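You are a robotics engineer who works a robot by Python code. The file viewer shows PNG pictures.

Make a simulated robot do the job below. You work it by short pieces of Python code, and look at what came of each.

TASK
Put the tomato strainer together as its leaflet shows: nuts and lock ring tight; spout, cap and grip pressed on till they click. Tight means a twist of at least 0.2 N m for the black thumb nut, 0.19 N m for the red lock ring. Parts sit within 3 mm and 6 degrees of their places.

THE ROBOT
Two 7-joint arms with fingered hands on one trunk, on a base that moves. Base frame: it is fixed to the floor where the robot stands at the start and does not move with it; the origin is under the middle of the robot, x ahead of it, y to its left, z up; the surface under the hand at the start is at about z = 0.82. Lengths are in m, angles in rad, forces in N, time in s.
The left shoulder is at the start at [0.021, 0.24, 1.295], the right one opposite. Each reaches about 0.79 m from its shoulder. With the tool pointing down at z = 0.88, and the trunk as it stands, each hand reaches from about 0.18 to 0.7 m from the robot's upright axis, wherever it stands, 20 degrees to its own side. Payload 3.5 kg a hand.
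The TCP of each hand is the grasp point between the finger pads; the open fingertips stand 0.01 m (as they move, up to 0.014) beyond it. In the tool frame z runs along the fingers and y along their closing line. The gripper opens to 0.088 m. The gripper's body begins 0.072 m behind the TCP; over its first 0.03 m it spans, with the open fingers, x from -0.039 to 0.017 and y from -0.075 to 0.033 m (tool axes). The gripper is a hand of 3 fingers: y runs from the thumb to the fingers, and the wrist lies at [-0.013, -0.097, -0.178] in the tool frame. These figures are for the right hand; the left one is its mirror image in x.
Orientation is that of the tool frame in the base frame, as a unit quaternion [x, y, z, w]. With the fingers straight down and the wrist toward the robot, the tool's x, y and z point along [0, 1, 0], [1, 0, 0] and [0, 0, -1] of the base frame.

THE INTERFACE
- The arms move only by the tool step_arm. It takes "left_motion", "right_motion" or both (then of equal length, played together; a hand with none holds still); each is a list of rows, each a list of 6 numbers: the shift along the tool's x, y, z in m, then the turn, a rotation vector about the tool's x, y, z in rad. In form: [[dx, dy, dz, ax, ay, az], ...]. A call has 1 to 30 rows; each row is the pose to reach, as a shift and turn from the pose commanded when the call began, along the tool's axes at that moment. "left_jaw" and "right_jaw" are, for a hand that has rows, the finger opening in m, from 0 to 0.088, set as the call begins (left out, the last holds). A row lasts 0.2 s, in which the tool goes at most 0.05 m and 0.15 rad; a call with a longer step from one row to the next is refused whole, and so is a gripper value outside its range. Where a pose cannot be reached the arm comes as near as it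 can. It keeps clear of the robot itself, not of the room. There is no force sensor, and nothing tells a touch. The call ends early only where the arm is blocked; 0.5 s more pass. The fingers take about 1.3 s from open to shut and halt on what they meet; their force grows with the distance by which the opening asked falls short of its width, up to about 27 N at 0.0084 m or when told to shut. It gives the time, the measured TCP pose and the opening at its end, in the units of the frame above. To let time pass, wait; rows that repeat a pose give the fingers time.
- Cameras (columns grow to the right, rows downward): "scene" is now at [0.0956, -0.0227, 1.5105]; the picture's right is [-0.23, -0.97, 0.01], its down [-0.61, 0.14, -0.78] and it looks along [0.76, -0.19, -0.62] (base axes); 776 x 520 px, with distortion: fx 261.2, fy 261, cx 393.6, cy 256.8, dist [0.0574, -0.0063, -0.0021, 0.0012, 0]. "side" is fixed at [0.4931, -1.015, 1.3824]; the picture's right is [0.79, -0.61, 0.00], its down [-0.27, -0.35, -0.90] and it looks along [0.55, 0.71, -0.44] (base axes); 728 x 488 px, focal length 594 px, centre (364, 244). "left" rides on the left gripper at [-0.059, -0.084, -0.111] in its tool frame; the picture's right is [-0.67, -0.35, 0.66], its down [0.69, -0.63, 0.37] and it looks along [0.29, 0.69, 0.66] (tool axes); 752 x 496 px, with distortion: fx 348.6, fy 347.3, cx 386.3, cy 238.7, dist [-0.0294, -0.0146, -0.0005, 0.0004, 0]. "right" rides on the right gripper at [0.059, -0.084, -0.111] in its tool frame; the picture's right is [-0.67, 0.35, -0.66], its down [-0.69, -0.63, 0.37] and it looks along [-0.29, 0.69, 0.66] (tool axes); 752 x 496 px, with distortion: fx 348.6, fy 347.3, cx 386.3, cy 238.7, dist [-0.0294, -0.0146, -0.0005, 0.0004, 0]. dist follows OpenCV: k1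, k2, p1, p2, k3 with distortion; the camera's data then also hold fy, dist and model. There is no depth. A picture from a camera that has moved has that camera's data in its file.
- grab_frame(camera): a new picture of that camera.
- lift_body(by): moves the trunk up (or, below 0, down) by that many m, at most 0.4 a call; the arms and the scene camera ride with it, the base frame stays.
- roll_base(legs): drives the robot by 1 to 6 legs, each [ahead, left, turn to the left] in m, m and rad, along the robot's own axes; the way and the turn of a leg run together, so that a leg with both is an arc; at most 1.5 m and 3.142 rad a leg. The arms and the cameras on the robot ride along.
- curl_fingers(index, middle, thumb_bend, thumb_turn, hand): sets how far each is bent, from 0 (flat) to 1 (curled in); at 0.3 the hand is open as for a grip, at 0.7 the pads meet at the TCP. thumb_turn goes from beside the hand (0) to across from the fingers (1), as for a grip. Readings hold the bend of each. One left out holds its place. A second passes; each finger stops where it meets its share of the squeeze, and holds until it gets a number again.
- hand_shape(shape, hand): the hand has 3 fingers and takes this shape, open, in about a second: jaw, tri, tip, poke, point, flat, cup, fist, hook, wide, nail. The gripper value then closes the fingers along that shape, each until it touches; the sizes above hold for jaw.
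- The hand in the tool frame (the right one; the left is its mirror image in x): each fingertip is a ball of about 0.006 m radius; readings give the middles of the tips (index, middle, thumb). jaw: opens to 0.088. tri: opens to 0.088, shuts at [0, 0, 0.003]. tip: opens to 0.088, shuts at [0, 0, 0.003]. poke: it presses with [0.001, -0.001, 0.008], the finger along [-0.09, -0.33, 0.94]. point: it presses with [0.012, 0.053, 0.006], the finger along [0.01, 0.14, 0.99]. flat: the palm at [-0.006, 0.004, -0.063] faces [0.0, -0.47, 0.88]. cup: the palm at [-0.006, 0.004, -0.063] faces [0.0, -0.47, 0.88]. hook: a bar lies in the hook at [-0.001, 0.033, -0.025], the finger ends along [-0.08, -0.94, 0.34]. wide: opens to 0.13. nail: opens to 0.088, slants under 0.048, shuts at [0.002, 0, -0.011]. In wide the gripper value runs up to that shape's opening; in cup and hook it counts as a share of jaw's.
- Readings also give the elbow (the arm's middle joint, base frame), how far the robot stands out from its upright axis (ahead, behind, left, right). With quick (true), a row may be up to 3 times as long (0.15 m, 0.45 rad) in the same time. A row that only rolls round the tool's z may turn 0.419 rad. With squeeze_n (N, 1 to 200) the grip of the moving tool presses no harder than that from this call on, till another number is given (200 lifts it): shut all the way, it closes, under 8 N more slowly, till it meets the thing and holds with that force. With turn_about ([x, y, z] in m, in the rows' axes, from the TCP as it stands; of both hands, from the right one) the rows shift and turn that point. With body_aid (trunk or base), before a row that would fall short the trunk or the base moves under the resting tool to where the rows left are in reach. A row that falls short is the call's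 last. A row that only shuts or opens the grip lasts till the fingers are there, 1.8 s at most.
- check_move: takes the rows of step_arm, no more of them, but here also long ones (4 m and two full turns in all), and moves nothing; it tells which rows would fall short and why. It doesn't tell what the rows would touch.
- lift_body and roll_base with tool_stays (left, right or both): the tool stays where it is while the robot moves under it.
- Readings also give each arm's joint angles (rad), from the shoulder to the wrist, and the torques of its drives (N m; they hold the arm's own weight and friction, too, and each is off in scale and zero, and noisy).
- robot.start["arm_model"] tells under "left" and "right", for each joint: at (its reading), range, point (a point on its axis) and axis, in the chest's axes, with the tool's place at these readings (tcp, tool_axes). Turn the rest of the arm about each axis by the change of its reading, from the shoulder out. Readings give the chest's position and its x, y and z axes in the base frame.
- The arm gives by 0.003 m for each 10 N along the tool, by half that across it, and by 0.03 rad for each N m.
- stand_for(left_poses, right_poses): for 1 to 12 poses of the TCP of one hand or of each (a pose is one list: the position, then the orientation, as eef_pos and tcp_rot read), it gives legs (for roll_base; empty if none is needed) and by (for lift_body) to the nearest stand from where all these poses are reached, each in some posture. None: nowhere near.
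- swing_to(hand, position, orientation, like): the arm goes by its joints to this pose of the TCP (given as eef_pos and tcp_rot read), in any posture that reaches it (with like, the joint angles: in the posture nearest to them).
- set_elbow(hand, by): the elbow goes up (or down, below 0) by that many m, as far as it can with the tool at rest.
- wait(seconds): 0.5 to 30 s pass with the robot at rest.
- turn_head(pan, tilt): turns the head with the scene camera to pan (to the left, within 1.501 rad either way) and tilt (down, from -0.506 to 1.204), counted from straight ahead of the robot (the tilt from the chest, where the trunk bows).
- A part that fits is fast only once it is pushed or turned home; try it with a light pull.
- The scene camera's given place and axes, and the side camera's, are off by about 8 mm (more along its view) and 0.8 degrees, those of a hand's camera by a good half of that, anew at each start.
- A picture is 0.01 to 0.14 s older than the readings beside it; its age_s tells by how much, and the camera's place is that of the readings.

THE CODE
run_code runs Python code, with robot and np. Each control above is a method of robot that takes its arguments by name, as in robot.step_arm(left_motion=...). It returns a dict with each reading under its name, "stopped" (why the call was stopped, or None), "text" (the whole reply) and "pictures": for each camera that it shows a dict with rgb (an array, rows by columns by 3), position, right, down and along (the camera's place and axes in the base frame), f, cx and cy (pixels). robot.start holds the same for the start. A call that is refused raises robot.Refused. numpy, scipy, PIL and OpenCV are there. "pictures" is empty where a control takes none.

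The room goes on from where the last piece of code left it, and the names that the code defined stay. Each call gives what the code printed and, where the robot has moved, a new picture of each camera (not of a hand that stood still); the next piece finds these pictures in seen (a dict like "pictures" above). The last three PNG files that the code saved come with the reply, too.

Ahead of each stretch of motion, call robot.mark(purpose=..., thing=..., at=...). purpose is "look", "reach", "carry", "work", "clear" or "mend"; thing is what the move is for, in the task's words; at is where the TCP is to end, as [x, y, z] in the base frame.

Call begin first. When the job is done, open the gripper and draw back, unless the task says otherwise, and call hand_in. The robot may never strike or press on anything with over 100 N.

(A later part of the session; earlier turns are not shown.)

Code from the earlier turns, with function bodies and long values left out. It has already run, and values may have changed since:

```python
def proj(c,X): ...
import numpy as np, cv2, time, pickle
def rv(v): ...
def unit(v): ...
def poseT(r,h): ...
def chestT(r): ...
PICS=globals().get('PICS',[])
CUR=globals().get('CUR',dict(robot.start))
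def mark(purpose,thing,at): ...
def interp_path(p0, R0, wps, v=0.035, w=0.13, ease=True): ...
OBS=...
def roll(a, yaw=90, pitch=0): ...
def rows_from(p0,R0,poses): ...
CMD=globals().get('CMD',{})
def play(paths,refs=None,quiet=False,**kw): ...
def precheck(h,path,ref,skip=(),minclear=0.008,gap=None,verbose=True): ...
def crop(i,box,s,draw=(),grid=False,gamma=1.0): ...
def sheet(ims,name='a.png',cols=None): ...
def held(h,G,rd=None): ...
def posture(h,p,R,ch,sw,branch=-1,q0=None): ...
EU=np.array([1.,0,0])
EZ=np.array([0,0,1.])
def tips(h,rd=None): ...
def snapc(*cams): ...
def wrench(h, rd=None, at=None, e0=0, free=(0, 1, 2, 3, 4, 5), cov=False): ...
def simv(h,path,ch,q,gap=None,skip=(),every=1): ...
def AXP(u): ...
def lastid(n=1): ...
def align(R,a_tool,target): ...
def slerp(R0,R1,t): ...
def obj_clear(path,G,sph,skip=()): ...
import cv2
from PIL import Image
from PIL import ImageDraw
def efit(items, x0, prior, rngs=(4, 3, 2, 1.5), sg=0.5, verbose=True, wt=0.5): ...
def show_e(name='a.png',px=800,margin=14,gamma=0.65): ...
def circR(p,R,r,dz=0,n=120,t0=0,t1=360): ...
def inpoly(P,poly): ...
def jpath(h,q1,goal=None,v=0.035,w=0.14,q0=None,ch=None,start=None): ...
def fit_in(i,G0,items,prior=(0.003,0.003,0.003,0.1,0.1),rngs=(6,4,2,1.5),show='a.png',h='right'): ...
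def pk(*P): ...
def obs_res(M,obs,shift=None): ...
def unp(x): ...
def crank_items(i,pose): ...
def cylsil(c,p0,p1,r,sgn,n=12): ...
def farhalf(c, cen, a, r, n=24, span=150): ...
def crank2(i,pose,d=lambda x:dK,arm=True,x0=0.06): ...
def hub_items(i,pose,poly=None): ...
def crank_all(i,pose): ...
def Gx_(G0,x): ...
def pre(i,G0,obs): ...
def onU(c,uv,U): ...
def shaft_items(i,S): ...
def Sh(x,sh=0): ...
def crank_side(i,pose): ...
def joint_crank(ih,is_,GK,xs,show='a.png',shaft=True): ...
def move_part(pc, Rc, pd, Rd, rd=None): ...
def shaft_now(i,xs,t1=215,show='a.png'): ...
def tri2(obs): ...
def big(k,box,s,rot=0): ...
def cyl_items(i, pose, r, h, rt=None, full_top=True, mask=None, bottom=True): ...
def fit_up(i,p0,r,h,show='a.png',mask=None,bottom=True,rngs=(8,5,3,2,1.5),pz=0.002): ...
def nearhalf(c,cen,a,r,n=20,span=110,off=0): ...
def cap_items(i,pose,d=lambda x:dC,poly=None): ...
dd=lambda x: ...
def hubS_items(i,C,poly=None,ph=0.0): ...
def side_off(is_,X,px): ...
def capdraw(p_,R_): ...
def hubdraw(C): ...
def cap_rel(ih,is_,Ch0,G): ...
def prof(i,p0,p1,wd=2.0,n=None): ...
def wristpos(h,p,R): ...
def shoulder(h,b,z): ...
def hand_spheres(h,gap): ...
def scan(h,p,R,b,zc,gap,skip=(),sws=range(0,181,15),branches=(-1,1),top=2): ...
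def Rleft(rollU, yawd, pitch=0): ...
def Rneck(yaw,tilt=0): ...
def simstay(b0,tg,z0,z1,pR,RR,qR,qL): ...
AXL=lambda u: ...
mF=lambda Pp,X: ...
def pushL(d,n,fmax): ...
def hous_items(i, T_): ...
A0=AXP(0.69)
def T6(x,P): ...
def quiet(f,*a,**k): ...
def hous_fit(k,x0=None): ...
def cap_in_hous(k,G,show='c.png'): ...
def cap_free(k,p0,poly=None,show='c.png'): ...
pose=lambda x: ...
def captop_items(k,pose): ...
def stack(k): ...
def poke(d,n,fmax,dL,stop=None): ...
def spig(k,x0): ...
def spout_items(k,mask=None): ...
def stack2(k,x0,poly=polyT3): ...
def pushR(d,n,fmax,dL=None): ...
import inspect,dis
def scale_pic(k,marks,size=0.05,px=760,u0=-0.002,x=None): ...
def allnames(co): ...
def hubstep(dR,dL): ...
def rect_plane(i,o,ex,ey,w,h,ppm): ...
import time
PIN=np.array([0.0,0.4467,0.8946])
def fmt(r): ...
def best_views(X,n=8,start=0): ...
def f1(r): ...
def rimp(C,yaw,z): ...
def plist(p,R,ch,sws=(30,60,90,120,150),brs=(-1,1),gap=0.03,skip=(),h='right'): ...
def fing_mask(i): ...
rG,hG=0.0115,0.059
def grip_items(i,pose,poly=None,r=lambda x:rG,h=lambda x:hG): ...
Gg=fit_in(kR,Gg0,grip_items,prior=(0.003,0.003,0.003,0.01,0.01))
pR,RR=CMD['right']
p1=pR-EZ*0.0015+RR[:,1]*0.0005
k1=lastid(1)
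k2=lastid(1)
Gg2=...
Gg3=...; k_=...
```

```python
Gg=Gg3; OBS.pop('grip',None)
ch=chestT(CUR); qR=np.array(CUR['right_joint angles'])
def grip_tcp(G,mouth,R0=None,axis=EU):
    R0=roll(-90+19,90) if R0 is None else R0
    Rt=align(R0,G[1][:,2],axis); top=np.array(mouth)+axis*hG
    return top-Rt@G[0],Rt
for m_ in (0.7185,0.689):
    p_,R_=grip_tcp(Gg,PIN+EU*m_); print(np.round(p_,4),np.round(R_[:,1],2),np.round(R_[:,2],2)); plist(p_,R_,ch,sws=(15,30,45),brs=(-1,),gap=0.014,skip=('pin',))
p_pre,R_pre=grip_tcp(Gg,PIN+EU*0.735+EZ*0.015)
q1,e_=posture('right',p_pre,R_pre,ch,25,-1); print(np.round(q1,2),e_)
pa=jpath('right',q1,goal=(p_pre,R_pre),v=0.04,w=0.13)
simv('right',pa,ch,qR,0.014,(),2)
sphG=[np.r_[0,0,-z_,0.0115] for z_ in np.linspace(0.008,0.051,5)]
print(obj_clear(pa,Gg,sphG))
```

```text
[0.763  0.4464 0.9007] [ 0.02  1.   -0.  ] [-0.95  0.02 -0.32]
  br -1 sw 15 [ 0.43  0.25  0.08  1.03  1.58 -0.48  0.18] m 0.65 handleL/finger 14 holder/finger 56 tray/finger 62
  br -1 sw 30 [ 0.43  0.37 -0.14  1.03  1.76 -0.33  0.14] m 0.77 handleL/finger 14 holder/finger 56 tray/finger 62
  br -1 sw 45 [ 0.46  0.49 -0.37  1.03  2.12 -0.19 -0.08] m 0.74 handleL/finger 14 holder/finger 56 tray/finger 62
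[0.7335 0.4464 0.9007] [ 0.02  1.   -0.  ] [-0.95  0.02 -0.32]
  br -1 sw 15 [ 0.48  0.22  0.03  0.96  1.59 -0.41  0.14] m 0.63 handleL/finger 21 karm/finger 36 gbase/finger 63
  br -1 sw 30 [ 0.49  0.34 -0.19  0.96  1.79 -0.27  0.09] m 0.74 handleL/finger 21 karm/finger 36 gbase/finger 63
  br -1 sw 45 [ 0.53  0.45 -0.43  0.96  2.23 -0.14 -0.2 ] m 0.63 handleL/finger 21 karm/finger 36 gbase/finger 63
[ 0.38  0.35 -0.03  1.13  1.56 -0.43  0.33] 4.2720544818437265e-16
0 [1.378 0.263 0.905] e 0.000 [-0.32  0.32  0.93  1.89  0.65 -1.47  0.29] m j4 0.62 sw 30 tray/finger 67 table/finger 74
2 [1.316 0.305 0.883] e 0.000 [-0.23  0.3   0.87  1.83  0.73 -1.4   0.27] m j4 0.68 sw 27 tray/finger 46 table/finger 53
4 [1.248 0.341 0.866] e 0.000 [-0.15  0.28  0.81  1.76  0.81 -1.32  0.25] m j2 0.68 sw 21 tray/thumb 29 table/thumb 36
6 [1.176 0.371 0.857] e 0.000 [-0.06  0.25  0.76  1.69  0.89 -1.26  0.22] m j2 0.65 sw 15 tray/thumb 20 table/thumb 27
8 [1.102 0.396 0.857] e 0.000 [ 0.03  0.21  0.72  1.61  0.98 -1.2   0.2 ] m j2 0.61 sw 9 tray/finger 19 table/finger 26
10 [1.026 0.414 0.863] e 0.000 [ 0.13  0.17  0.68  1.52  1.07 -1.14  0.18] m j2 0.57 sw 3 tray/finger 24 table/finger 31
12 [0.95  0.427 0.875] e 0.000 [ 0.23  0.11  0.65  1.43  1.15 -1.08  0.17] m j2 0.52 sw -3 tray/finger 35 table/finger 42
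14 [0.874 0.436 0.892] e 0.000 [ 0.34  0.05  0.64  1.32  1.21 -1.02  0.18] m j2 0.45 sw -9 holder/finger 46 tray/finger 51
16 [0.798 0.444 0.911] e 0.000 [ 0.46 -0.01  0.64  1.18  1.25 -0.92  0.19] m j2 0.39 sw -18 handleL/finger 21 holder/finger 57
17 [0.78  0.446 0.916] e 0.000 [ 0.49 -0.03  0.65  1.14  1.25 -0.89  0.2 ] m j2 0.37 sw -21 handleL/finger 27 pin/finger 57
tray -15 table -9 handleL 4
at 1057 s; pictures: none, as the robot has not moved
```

```python
pR,RR=CMD['right']
wps=[(np.array([1.33,0.285,0.955]),slerp(RR,R_pre,0.1)),(np.array([1.05,0.385,0.965]),slerp(RR,R_pre,0.62)),(np.array([0.84,0.44,0.945]),slerp(RR,R_pre,0.97)),(p_pre,R_pre)]
pa=interp_path(pR,RR,wps,0.036,0.12); print(len(pa))
simv('right',pa,ch,qR,0.014,(),2); print(obj_clear(pa,Gg,sphG))
print(robot.check_move(right_motion=rows_from(pR,RR,pa))['text'])
```

```text
20
0 [1.38  0.259 0.92 ] e 0.000 [-0.31  0.33  0.95  1.93  0.67 -1.56  0.33] m j4 0.59 sw 30 tray/finger 82 table/finger 89
2 [1.326 0.286 0.955] e 0.000 [-0.18  0.36  0.97  2.01  0.84 -1.83  0.48] m j4 0.50 sw 21 handleR/finger 117 tray/finger 117
4 [1.26  0.31  0.957] e 0.000 [-0.07  0.32  0.95  2.03  0.97 -1.95  0.61] m j4 0.49 sw 15 tray/finger 120 table/finger 127
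6 [1.194 0.333 0.96 ] e 0.000 [ 0.04  0.27  0.92  2.01  1.05 -1.99  0.72] m j4 0.50 sw 9 table/upper 115 tray/finger 121
8 [1.128 0.357 0.962] e 0.000 [ 0.13  0.21  0.89  1.97  1.09 -1.95  0.78] m j4 0.54 sw 3 table/upper 108 tray/finger 122
10 [1.062 0.381 0.965] e 0.000 [ 0.21  0.14  0.86  1.91  1.1  -1.84  0.79] m j2 0.54 sw -3 table/upper 106 tray/finger 123
12 [0.995 0.399 0.96 ] e 0.000 [ 0.29  0.06  0.83  1.81  1.08 -1.67  0.73] m j2 0.46 sw -9 table/upper 106 tray/finger 117
14 [0.927 0.417 0.953] e 0.000 [ 0.36 -0.02  0.82  1.67  1.08 -1.48  0.62] m j2 0.38 sw -18 holder/finger 109 tray/finger 110
16 [0.86  0.435 0.947] e 0.000 [ 0.45 -0.07  0.83  1.46  1.13 -1.26  0.45] m j2 0.33 sw -24 handleL/finger 77 holder/finger 90
18 [0.795 0.445 0.923] e 0.000 [ 0.54 -0.1   0.83  1.21  1.17 -1.05  0.22] m j2 0.30 sw -30 handleL/finger 32 holder/finger 67
19 [0.78  0.446 0.916] e 0.000 [ 0.56 -0.1   0.84  1.14  1.18 -1.    0.15] m j2 0.30 sw -30 handleL/finger 27 pin/finger 57
pin 17 handleL 24 karm 45
every row is in reach
right fingertips at the last pose, as now bent (base frame): [[0.888, -0.142, 0.919], [0.893, -0.141, 0.907], [0.873, -0.161, 0.916]]
at 1057 s; pictures: scene, side
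```

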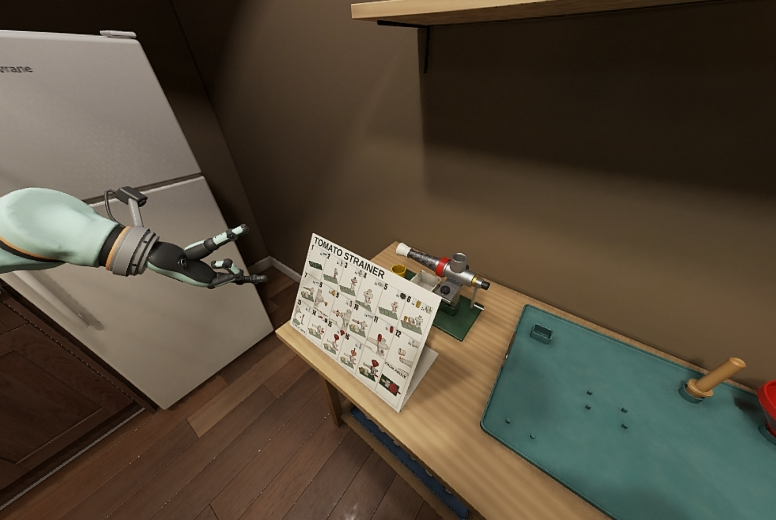

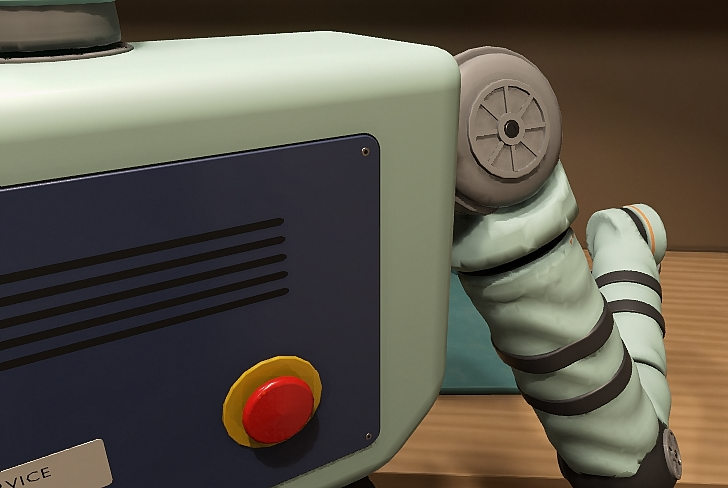

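```python
mark('carry','red grip',grip_tcp(Gg,PIN+EU*0.7185)[0])
pa=interp_path(pR,RR,wps[:2]+[(np.array([0.815,0.443,0.937]),R_pre)],0.036,0.12)
play({'right':pa})
quiet(snapc,'right'); k3=lastid(1)
Gg4=fit_in(k3,Gg,grip_items,prior=(0.002,0.002,0.002,0.15,0.15),rngs=(6,4,3,2,1.5))
```

```text
right t 1061.1 [0.8135 0.442  0.9361] dp [-1.5 -1.  -0.9] dr [-1. -1.  1.] gap 0.0121 elb [1.072 0.071 0.995] q [ 0.31  0.22  0.27  1.32  1.36 -0.74  0.48] chz 1.269
efit [ 0.     -0.0005  0.0008 -0.0157 -0.0283] sd [ 1.11  1.26  1.35 14.17 25.92] n 14 med 0.25
in hand [-0.0104  0.0001 -0.011 ] [-0.288  0.029 -0.957] world [0.8272 0.4409 0.9308] axis [0.999 0.009 0.032]
at 1061 s; pictures: scene, right, side, a.png
```

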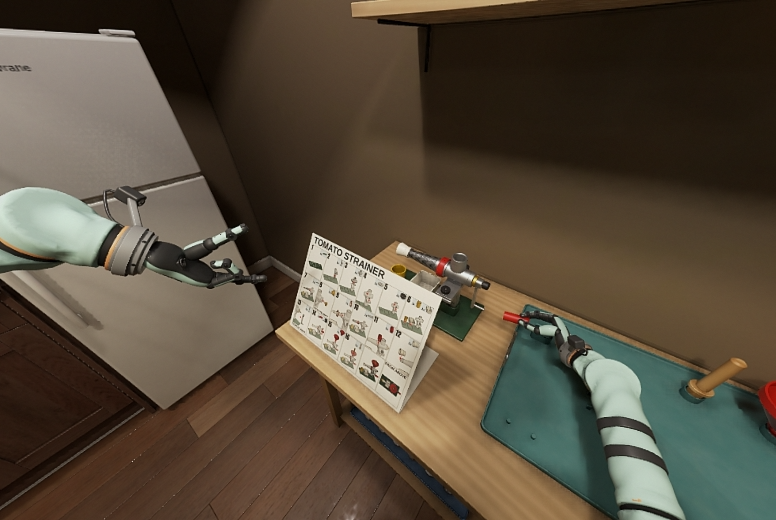

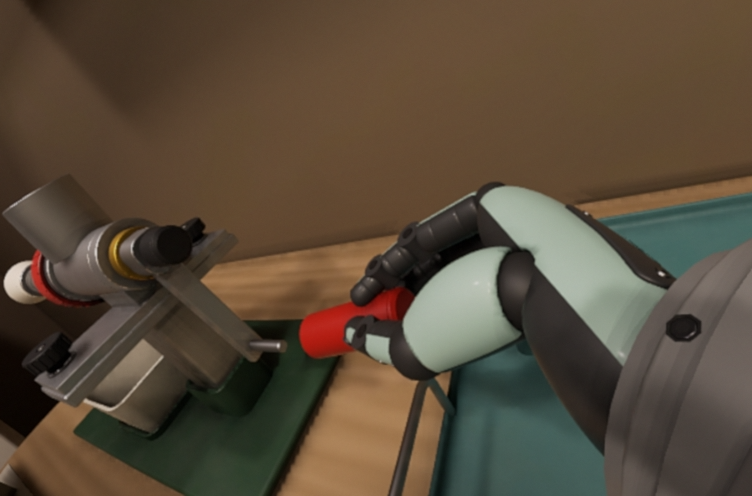

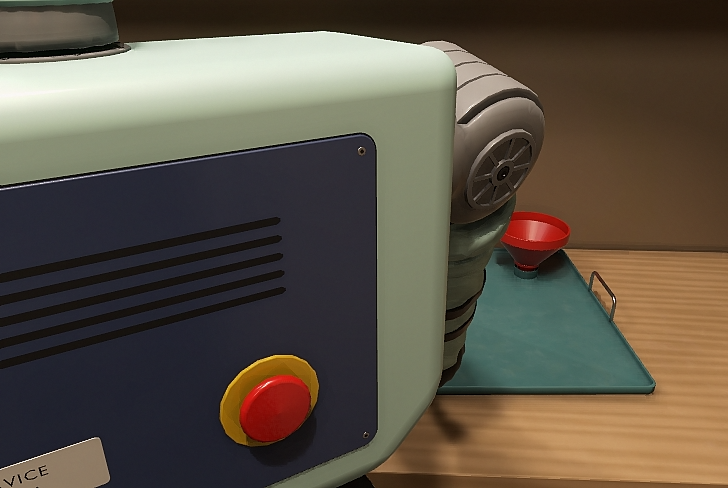

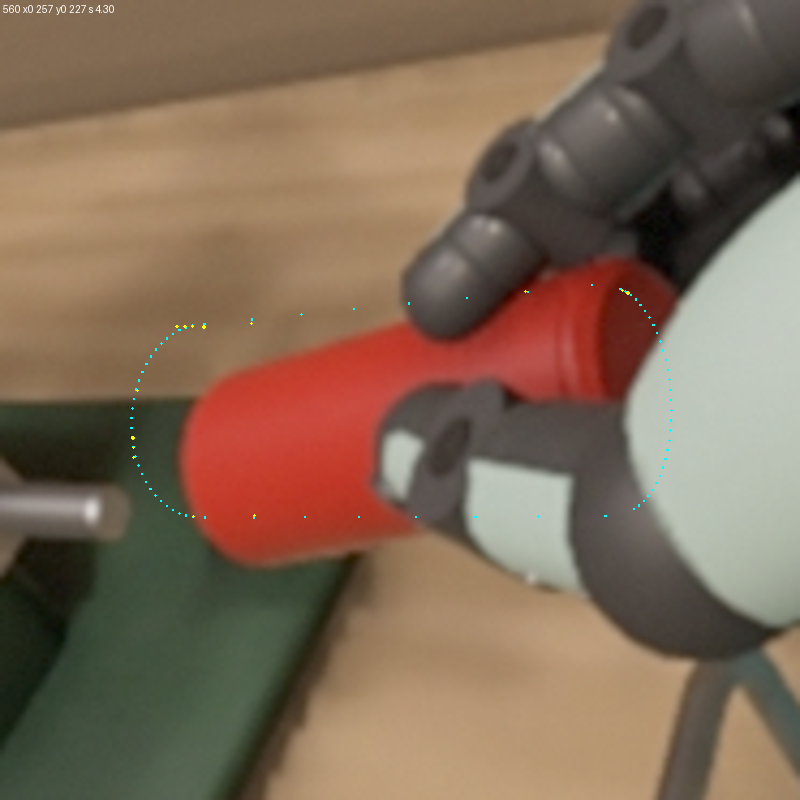

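```python
from scipy.optimize import least_squares
from scipy import ndimage as ndi
def red_contour(i,box=(270,250,440,390),up=4):
    a=PICS[i]['rgb'][box[1]:box[3],box[0]:box[2]].astype(np.float32)
    a=cv2.resize(a,None,fx=up,fy=up,interpolation=cv2.INTER_CUBIC)
    red=(a[...,0]-1.0*a[...,1]-0.9*a[...,2])/(a.sum(2)+25)
    m=red>0.17
    lab,n=ndi.label(m); m=lab==(1+np.argmax(ndi.sum(m,lab,range(1,n+1)))); m=ndi.binary_fill_holes(m)
    cs=max(cv2.findContours(m.astype(np.uint8),cv2.RETR_EXTERNAL,cv2.CHAIN_APPROX_NONE)[0],key=len)[:,0,:].astype(float)
    hull=cv2.convexHull(cs.astype(np.float32))
    keep=np.array([cv2.pointPolygonTest(hull,(float(x_),float(y_)),True)<1.5 for x_,y_ in cs])
    return (cs[keep]+0.5)/up-0.5+box[:2]
def cyl_hull(c,p,R,r,h,ch_=0.0015):
    P=np.vstack([circR(p,R,r-ch_,0,48),circR(p,R,r,-ch_,48),circR(p,R,r,-h,48)])
    uv=proj(c,P); idx=cv2.convexHull(uv.astype(np.float32),returnPoints=False)[:,0]
    return uv[idx]
def sd_poly(Pp,V):
    A=V; B=np.roll(V,-1,0); D=B-A; N=np.c_[D[:,1],-D[:,0]]; N/=np.linalg.norm(N,axis=1)[:,None]+1e-12
    if np.mean(((V.mean(0)-A)*N).sum(1))>0: N=-N
    return np.max(Pp@N.T-(A*N).sum(1),axis=1)
def fit_grip(i,G0,poly,prior=(0.004,0.004,0.003,0.4,0.4),show='a.png'):
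    c=PICS[i]; Pp=red_contour(i); Pp=Pp[~inpoly(Pp,poly)][::3]
    Gx=lambda x:(G0[0]+x[:3],G0[1]@rv(np.r_[x[3:5],0]))
    f=lambda x:np.r_[sd_poly(Pp,cyl_hull(c,*held('right',Gx(x),c['rd']),rG,hG))/1.5,x/np.array(prior)]
    x=least_squares(f,np.zeros(5),x_scale=prior).x; x=least_squares(f,x,x_scale=prior,loss='soft_l1',f_scale=0.3).x
    G=Gx(x); V=cyl_hull(c,*held('right',G,c['rd']),rG,hG); a=G[1][:,2]
    print(i,'rms',np.round(np.sqrt(np.mean(sd_poly(Pp,V)**2)),2),'top',np.round(G[0]*1000,1),'axis',np.round(a,3),'at tips',np.round((G[0]+a*(0.003-G[0][2])/a[2])*1000,1))
    if show:
        x0,y0,s=270,240,5; im=Image.fromarray(c['rgb']).crop((x0,y0,x0+170,y0+150)).resize((850,750),Image.BICUBIC); dr=ImageDraw.Draw(im)
        dr.line([tuple(q) for q in (np.vstack([V,V[:1]])+0.5-[x0,y0])*s],fill='cyan')
        for a_,b_ in (Pp+0.5-[x0,y0])*s: dr.ellipse((a_-1,b_-1,a_+1,b_+1),fill='yellow')
        im.save(show)
    return G
polyG2=[(400,316),(412,296),(460,250),(460,420),(348,420),(348,345),(340,330),(350,313)]
Gg4=fit_grip(k3,Gg,polyG2)
p_,R_=poseT(CUR,'right'); print(np.round((np.array(tips('right',CUR))-p_)@R_*1000,1),CUR['right_bend'])
```

```text
560 rms 0.52 top [-11.8   5.8 -13. ] axis [-0.178  0.147 -0.973] at tips [-8.9  3.4  3. ]
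[[  5.9   5.    2.5]
 [-11.3  16.2   4. ]
 [  0.5 -10.6   1. ]] [0.71, 0.6, 0.64, 1.0]
at 1061 s; pictures: a.png
```

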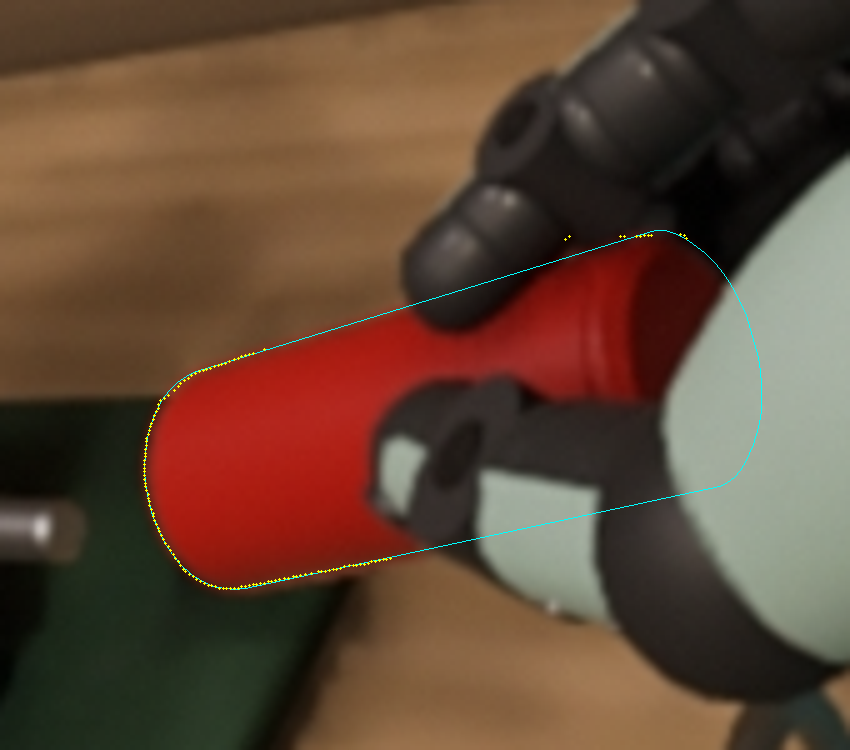

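```python
xk=hous_fit(k3); show_e('b.png'); print(np.round(xk*1000,1))
c_=PICS[k3]
def pin_items(i,tip,r=0.004,L=0.028,mask=None,ax=lambda x:EU):
    c=PICS[i]
    it=[(i,(lambda x,s=s:cylsil(c,tip(x)-ax(x)*L,tip(x)-ax(x)*0.002,r,s,14)),mask) for s in (1,-1)]
    it.append((i,lambda x:farhalf(c,tip(x)-ax(x)*0.0003,ax(x),r-0.0003,16,150),mask))
    return it
Lk=0.0959
def tipf(x): return T6(xk,(AXP(0.7165+x[0])+(Lk+x[2])*np.array([0,np.sin(x[1]),-np.cos(x[1])]))[None])[0]
xp=efit(pin_items(k3,tipf,L=0.022),np.array([0,0.017,0]),(0.002,0.04,0.001),rngs=(5,3,2,1.5)); show_e('a.png')
print('tip',np.round(tipf(xp),4))
```

```text
[ 2.6 -0.2 -0.1  2.2 -0.6  3.2]
efit [-0.0015  0.0312 -0.0005] sd [1.14 6.35 0.83] n 23 med 0.27
tip [0.7176 0.4481 0.8951]
at 1061 s; pictures: b.png, a.png
```

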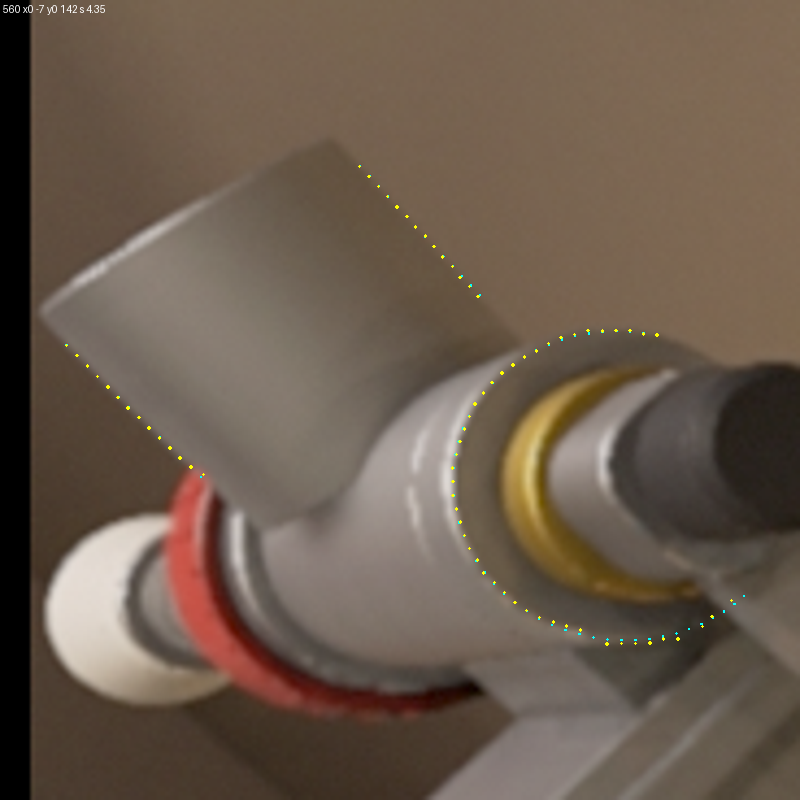

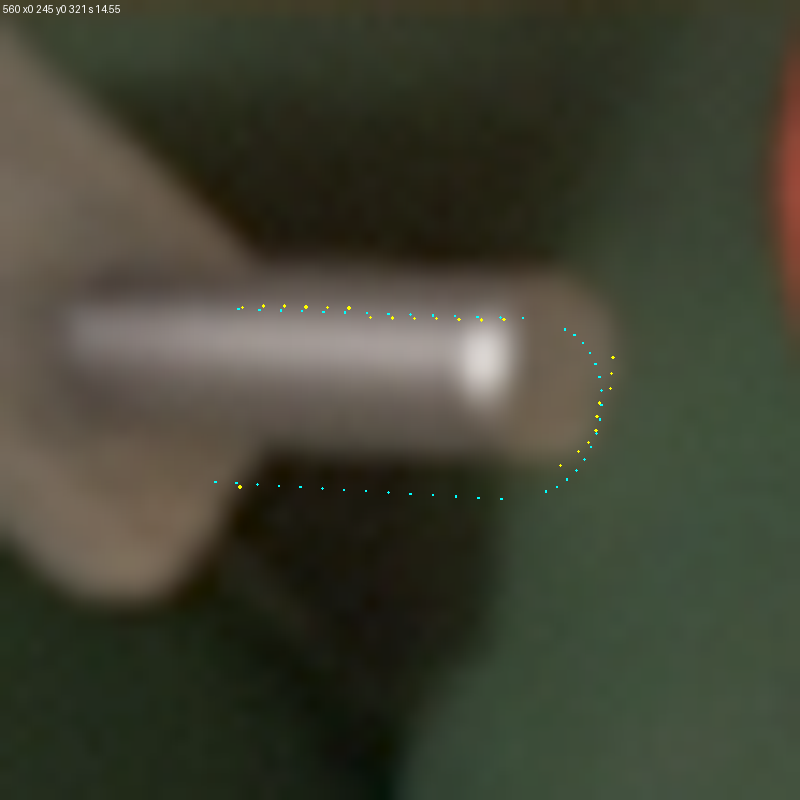

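```python
XH_={k_:quiet(hous_fit,k_) for k_ in (552,560,548,544)}
def tipH(x): return AXP(0.7165+x[0])+(Lk+x[2])*np.array([0,np.sin(x[1]),-np.cos(x[1])])
for ks_ in ((560,),(552,),(548,),(544,),(552,560)):
    it=sum([pin_items(k_,(lambda x,k_=k_:T6(XH_[k_],tipH(x)[None])[0]),L=0.02) for k_ in ks_],[])
    xp=efit(it,np.array([-0.001,0.06,-0.0005]),(0.003,0.06,0.0015),rngs=(2,1.5,1.5)); print(ks_,np.round(tipH(xp),4))
show_e('a.png',px=700)
```

```text
efit [-0.0019  0.0519 -0.0008] sd [1.58 8.22 1.22] n 39 med 0.17
(560,) [0.7146 0.4499 0.8955]
efit [-0.0008  0.0532 -0.0004] sd [1.23 8.3  1.36] n 20 med 0.17
(552,) [0.7157 0.4501 0.8951]
efit [-0.0012  0.0402 -0.0007] sd [0.72 8.1  1.36] n 44 med 0.19
(548,) [0.7153 0.4488 0.8953]
efit [ 0.0002  0.0602 -0.0007] sd [0.8  7.96 1.37] n 35 med 0.24
(544,) [0.7167 0.4507 0.8955]
efit [ 0.0002  0.0441 -0.0019] sd [1.08 6.83 1.01] n 60 med 0.25
(552, 560) [0.7167 0.4491 0.8966]
at 1061 s; pictures: a.png
```

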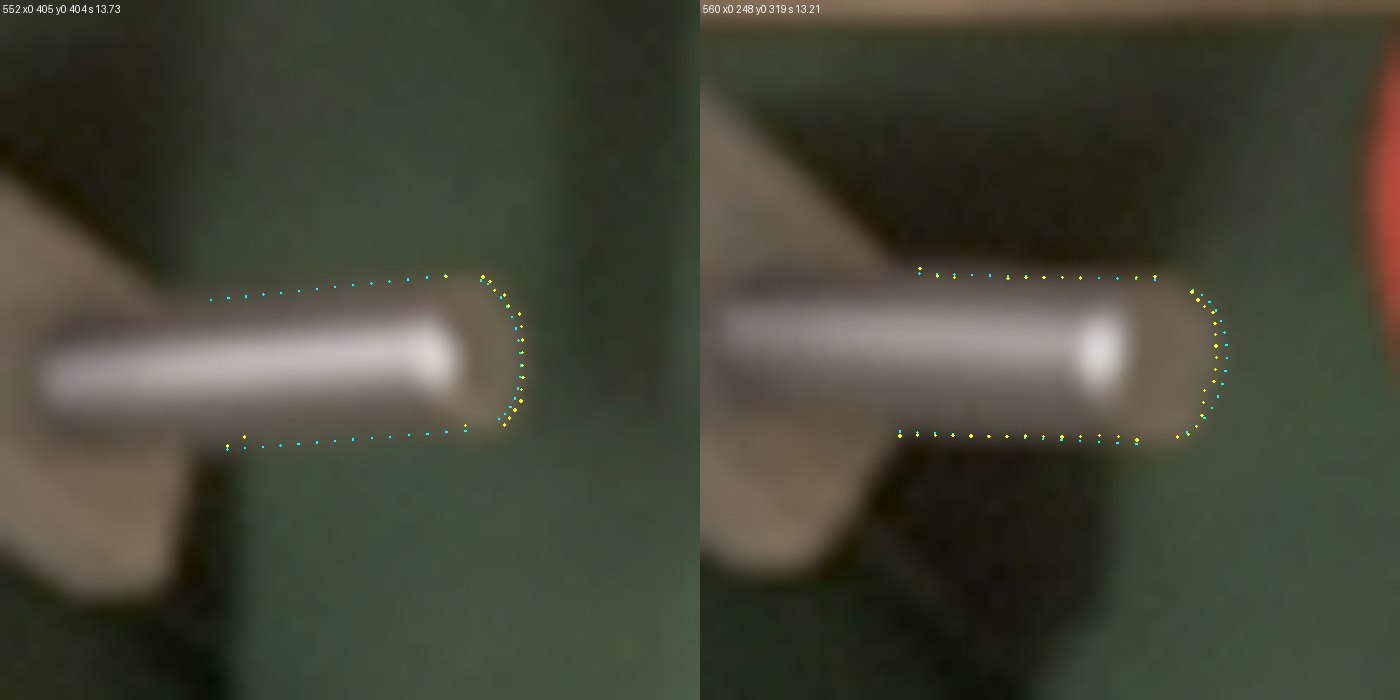

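```python
TIPH=np.array([0.716,0.4495,0.8958]); tipW=T6(XH_[560],TIPH[None])[0]; print(tipW)
OBS['pin']=('c',tipW-EU*0.031,tipW,0.004)
rd_=PICS[k3]['rd']
p_,R_=grip_tcp(Gg4,tipW+EU*0.006,R0=poseT(rd_,'right')[1]); print(np.round(p_,4),np.round(R_,2))
pm,Rm=poseT(rd_,'right'); pR,RR=CMD['right']
pc=pR+(p_-pm); Rc=R_@Rm.T@RR
pa=interp_path(pR,RR,[(pc+EZ*0.008+EU*0.012,Rc),(pc,Rc)],0.022,0.1); print(len(pa),obj_clear(pa,Gg4,sphG))
precheck('right',pa,CMD['right'],(),0.006,0.014)
play({'right':pa},squeeze_n=8)
quiet(snapc,'right'); k4=lastid(1)
Gg5=fit_grip(k4,Gg4,polyG2)
p_,R_=poseT(CUR,'right'); print(np.round((np.array(tips('right',CUR))-p_)@R_*1000,1),CUR['right_bend'])
```

```text
[0.7186 0.4496 0.8957]
[0.768  0.4462 0.905 ] [[-0.18  0.15 -0.97]
 [ 0.04  0.99  0.14]
 [ 0.98 -0.01 -0.18]]
4 pin 4 handleL 16 karm 36
right n 4 err 0.0000 margin j2 0.46 | q [ 0.41  0.05  0.37  1.05  1.62 -0.52 -0.02] elb [1.018 0.063 0.999] | handleL/finger 14 pin/thumb 42 holder/finger 50 tray/wrist 50
right t 1062.6 [0.7675 0.4498 0.9036] dp [-2.   1.8 -1.2] dr [ 2. -0. -2.] gap 0.0121 elb [1.033 0.066 0.996] q [ 0.4   0.1   0.27  1.05  1.7  -0.45 -0.03] chz 1.269
561 rms 0.4 top [ -6.1  -0.  -16.8] axis [-0.067  0.055 -0.996] at tips [-4.8 -1.1  3. ]
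[[  5.6   5.8   4. ]
 [ -9.9  16.8   4.4]
 [ -1.2 -11.    1.7]] [0.7, 0.6, 0.65, 1.0]
at 1063 s; pictures: scene, right, side, a.png
```

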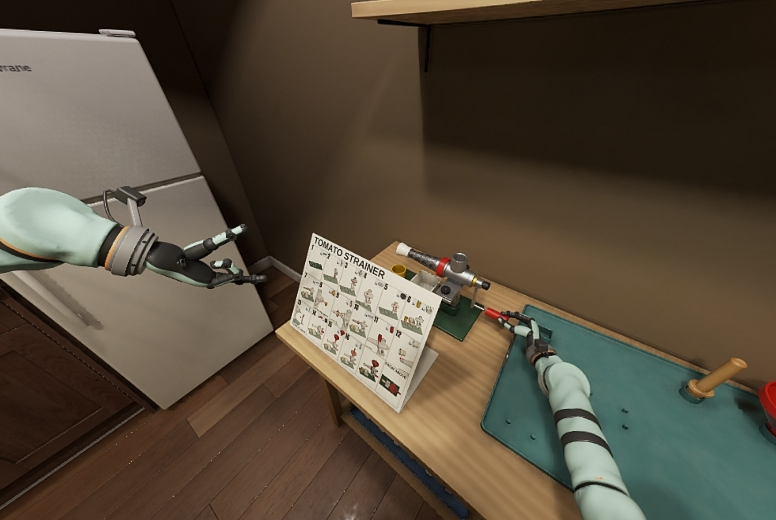

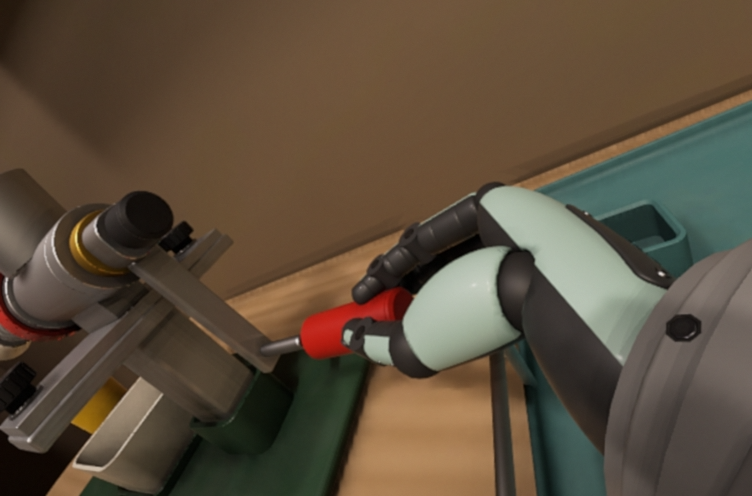

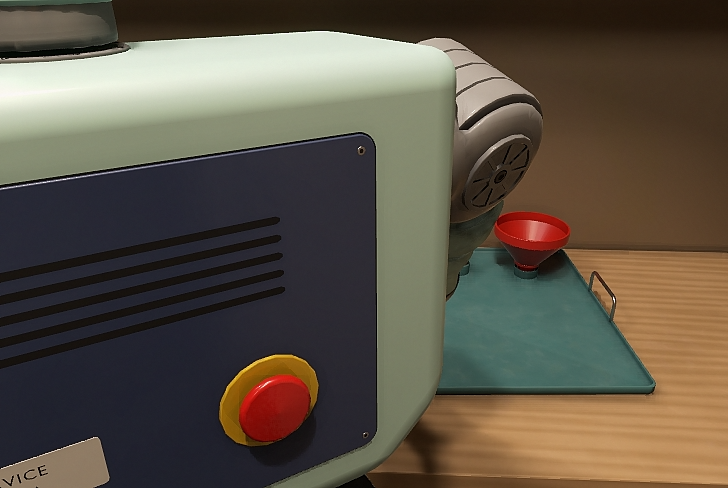

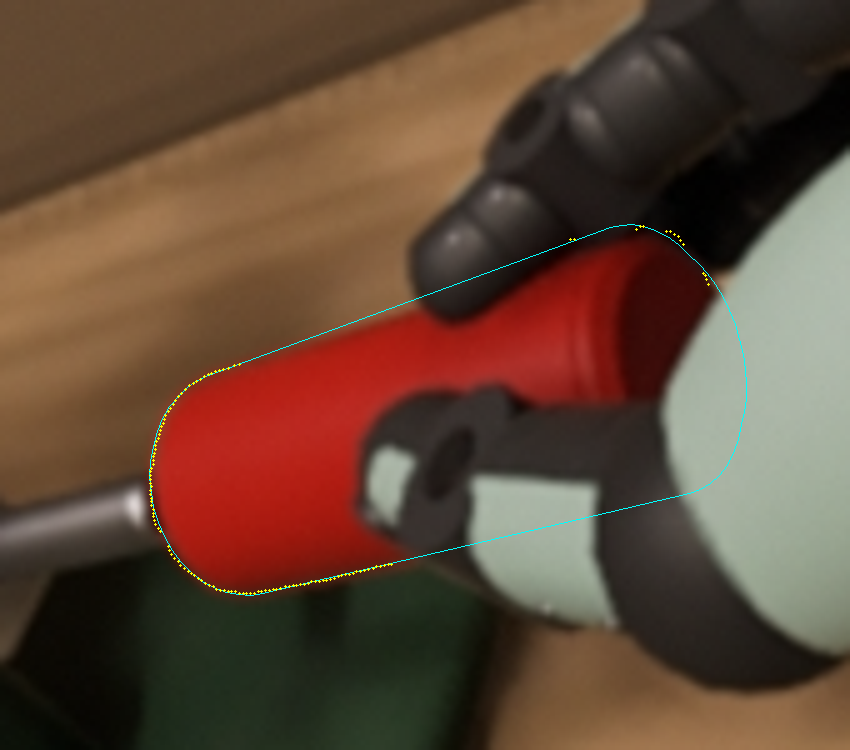

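```python
polyG3=[(404,308),(416,294),(460,250),(460,420),(349,420),(349,348),(338,335),(342,318),(350,312),(350,290),(372,285),(386,286),(386,294)]
polyG3=[(349,348),(338,335),(342,318),(350,312),(350,285),(388,275),(392,297),(412,297),(460,250),(460,420),(349,420)]
polyP=[(285,333),(303,333),(306,350),(285,356)]
def gi(i,pose): 
    return cyl_items(i,pose,lambda x:rG,lambda x:hG,full_top=False,mask=lambda uv,X:~inpoly(uv,polyG3))
for k_ in (560,561):
    Gq=fit_in(k_,Gg4,gi,prior=(0.003,0.003,0.002,0.1,0.1),rngs=(3,2,1.5,1.5),show='a.png' if k_==560 else 'b.png')
    print('mouth in tool',np.round((Gq[0]-Gq[1][:,2]*hG)*1000,1))
```

```text
efit [ 0.0007 -0.0009  0.0003  0.0136 -0.0296] sd [ 1.14  1.53  1.4  15.98 22.04] n 46 med 0.19
in hand [-0.0111  0.005  -0.0127] [-0.154  0.126 -0.98 ] world [0.8292 0.4457 0.9307] axis [0.98  0.106 0.167]
mouth in tool [-2.1 -2.5 45.1]
efit [ 0.0007 -0.0014  0.0005  0.0231 -0.0536] sd [ 1.15  1.49  1.39 15.15 21.74] n 42 med 0.14
in hand [-0.0111  0.0045 -0.0125] [-0.134  0.111 -0.985] world [0.7841 0.4525 0.8955] axis [ 0.998 -0.04   0.044]
mouth in tool [-3.2 -2.1 45.6]
at 1063 s; pictures: a.png, b.png
```

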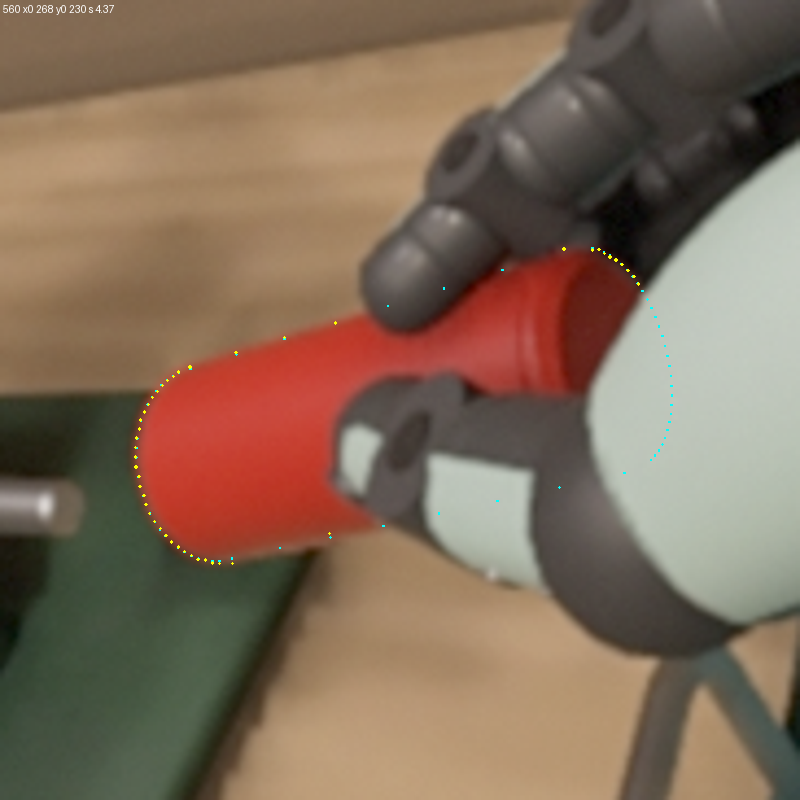

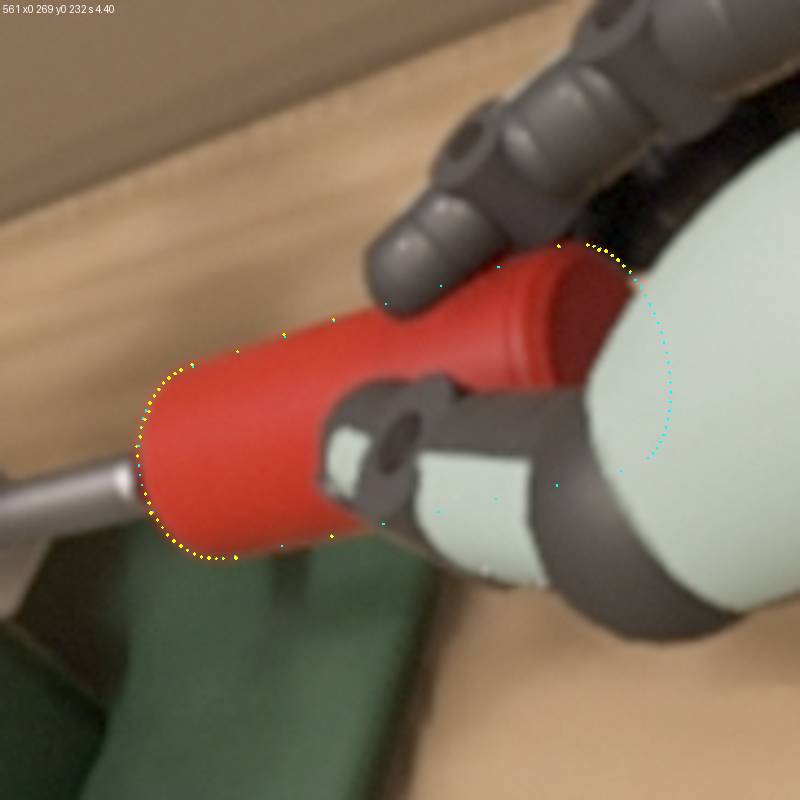

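```python
Gg5=Gq
XH_[561]=hous_fit(561); print(np.round(XH_[561]*1000,1))
def pin_fit(ks,x0=np.array([-0.0005,0.05,-0.0008]),maxu=None):
    it=[]
    for k_ in ks:
        m_=(lambda uv,X:uv[:,0]<297) if k_>=561 else None
        it+=pin_items(k_,(lambda x,k_=k_:T6(XH_[k_],tipH(x)[None])[0]),L=0.02,mask=m_)
    return efit(it,x0,(0.002,0.03,0.0012),rngs=(2,1.5,1.5))
for ks_ in ((561,),(560,561),(552,560,561)):
    xp=pin_fit(ks_); tipW=T6(XH_[561],tipH(xp)[None])[0]; print(ks_,np.round(tipH(xp),4),'world',np.round(tipW,4))
show_e('a.png',px=500)
pg,Rg=held('right',Gg5,PICS[561]['rd']); mouth=pg-Rg[:,2]*hG; print('mouth',np.round(mouth,4),'axis',np.round(Rg[:,2],3),'d',np.round((mouth-tipW)*1000,1))
print('ray',np.round(unit(mouth-PICS[561]['position']),2))
```

```text
[ 1.2  2.2  0.2  0.5 -0.3  0.7]
efit [-0.0005  0.0425 -0.0007] sd [ 2.   11.47  1.11] n 10 med 0.16
(561,) [0.716  0.449  0.8954] world [0.7172 0.4513 0.8956]
efit [-0.0024  0.0542 -0.0002] sd [0.86 4.86 0.6 ] n 54 med 0.24
(560, 561) [0.7141 0.4502 0.8949] world [0.7153 0.4525 0.8951]
efit [-0.0012  0.0547 -0.0001] sd [0.62 4.48 0.56] n 71 med 0.32
(552, 560, 561) [0.7153 0.4502 0.8948] world [0.7165 0.4525 0.8951]
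mouth [0.7253 0.4549 0.893 ] axis [ 0.998 -0.04   0.044] d [ 8.8  2.4 -2.1]
ray [-0.69  0.54 -0.48]
at 1063 s; pictures: a.png
```

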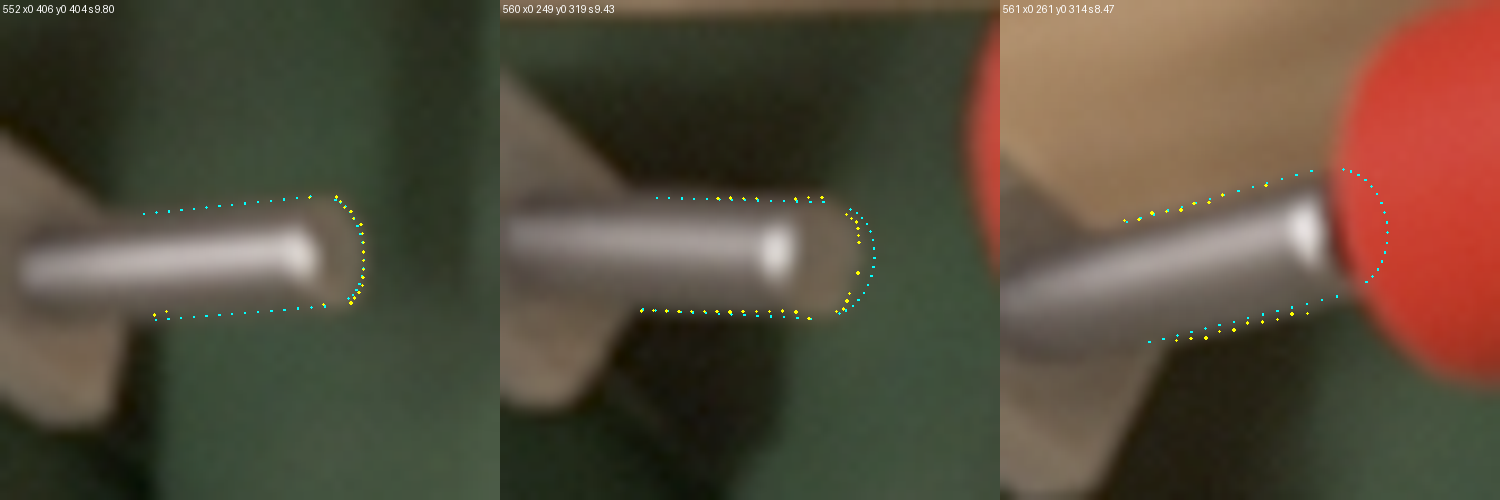

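```python
tipW=np.array([0.7167,0.4521,0.8953])
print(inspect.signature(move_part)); dis.dis(move_part) if False else None
rd_=PICS[561]['rd']; pm,Rm=poseT(rd_,'right'); pR,RR=CMD['right']
ax_t=unit(Rg[:,2]*0.2+EU*0.8)
p_,R_=grip_tcp(Gg5,tipW+EU*0.002,R0=Rm,axis=ax_t)
pc=pR+(p_-pm); Rc=R_@Rm.T@RR; print(np.round((pc-pR)*1000,1))
pa=interp_path(pR,RR,[(pc,Rc)],0.006,0.05); print(len(pa))
precheck('right',pa,CMD['right'],('pin',),0.006,0.014)
play({'right':pa})
w0=wrench('right',free=(0,1,2)); print(np.round(w0,2))
def grip_state(G,show='a.png',pin=True):
    quiet(snapc,'right'); k_=lastid(1)
    G=quiet(fit_in,k_,G,gi,prior=(0.0015,0.0015,0.002,0.04,0.04),rngs=(3,2,1.5,1.5),show=show)
    XH_[k_]=quiet(hous_fit,k_); x=XH_[k_]
    pg,Rg=held('right',G,PICS[k_]['rd']); m=pg-Rg[:,2]*hG; mh=rv(x[3:6]).T@(m-A0-x[:3])+A0
    print(k_,'mouth(hous)',np.round(mh,4),'axis',np.round(Rg[:,2],3),'inhand top',np.round(G[0]*1000,1),np.round(G[1][:,2],2),'hous',np.round(x[:3]*1000,1),'gap',CUR['right_finger_gap'])
    return G,k_
Gg6,k5=grip_state(Gg5)
crop(k5,(230,270,400,390),6,gamma=0.7).save('b.png')
```

```text
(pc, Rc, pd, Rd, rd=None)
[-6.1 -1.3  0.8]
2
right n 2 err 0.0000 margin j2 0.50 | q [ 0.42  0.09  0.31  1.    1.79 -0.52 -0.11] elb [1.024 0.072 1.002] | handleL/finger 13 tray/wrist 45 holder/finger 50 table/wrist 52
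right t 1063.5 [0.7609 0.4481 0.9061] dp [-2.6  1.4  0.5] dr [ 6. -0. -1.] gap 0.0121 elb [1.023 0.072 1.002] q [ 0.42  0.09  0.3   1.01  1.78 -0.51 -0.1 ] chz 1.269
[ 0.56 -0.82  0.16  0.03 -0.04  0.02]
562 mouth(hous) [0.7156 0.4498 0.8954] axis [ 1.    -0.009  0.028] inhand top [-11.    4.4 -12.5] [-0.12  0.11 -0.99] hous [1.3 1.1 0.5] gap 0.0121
at 1063 s; pictures: scene, right, side, a.png, b.png
```

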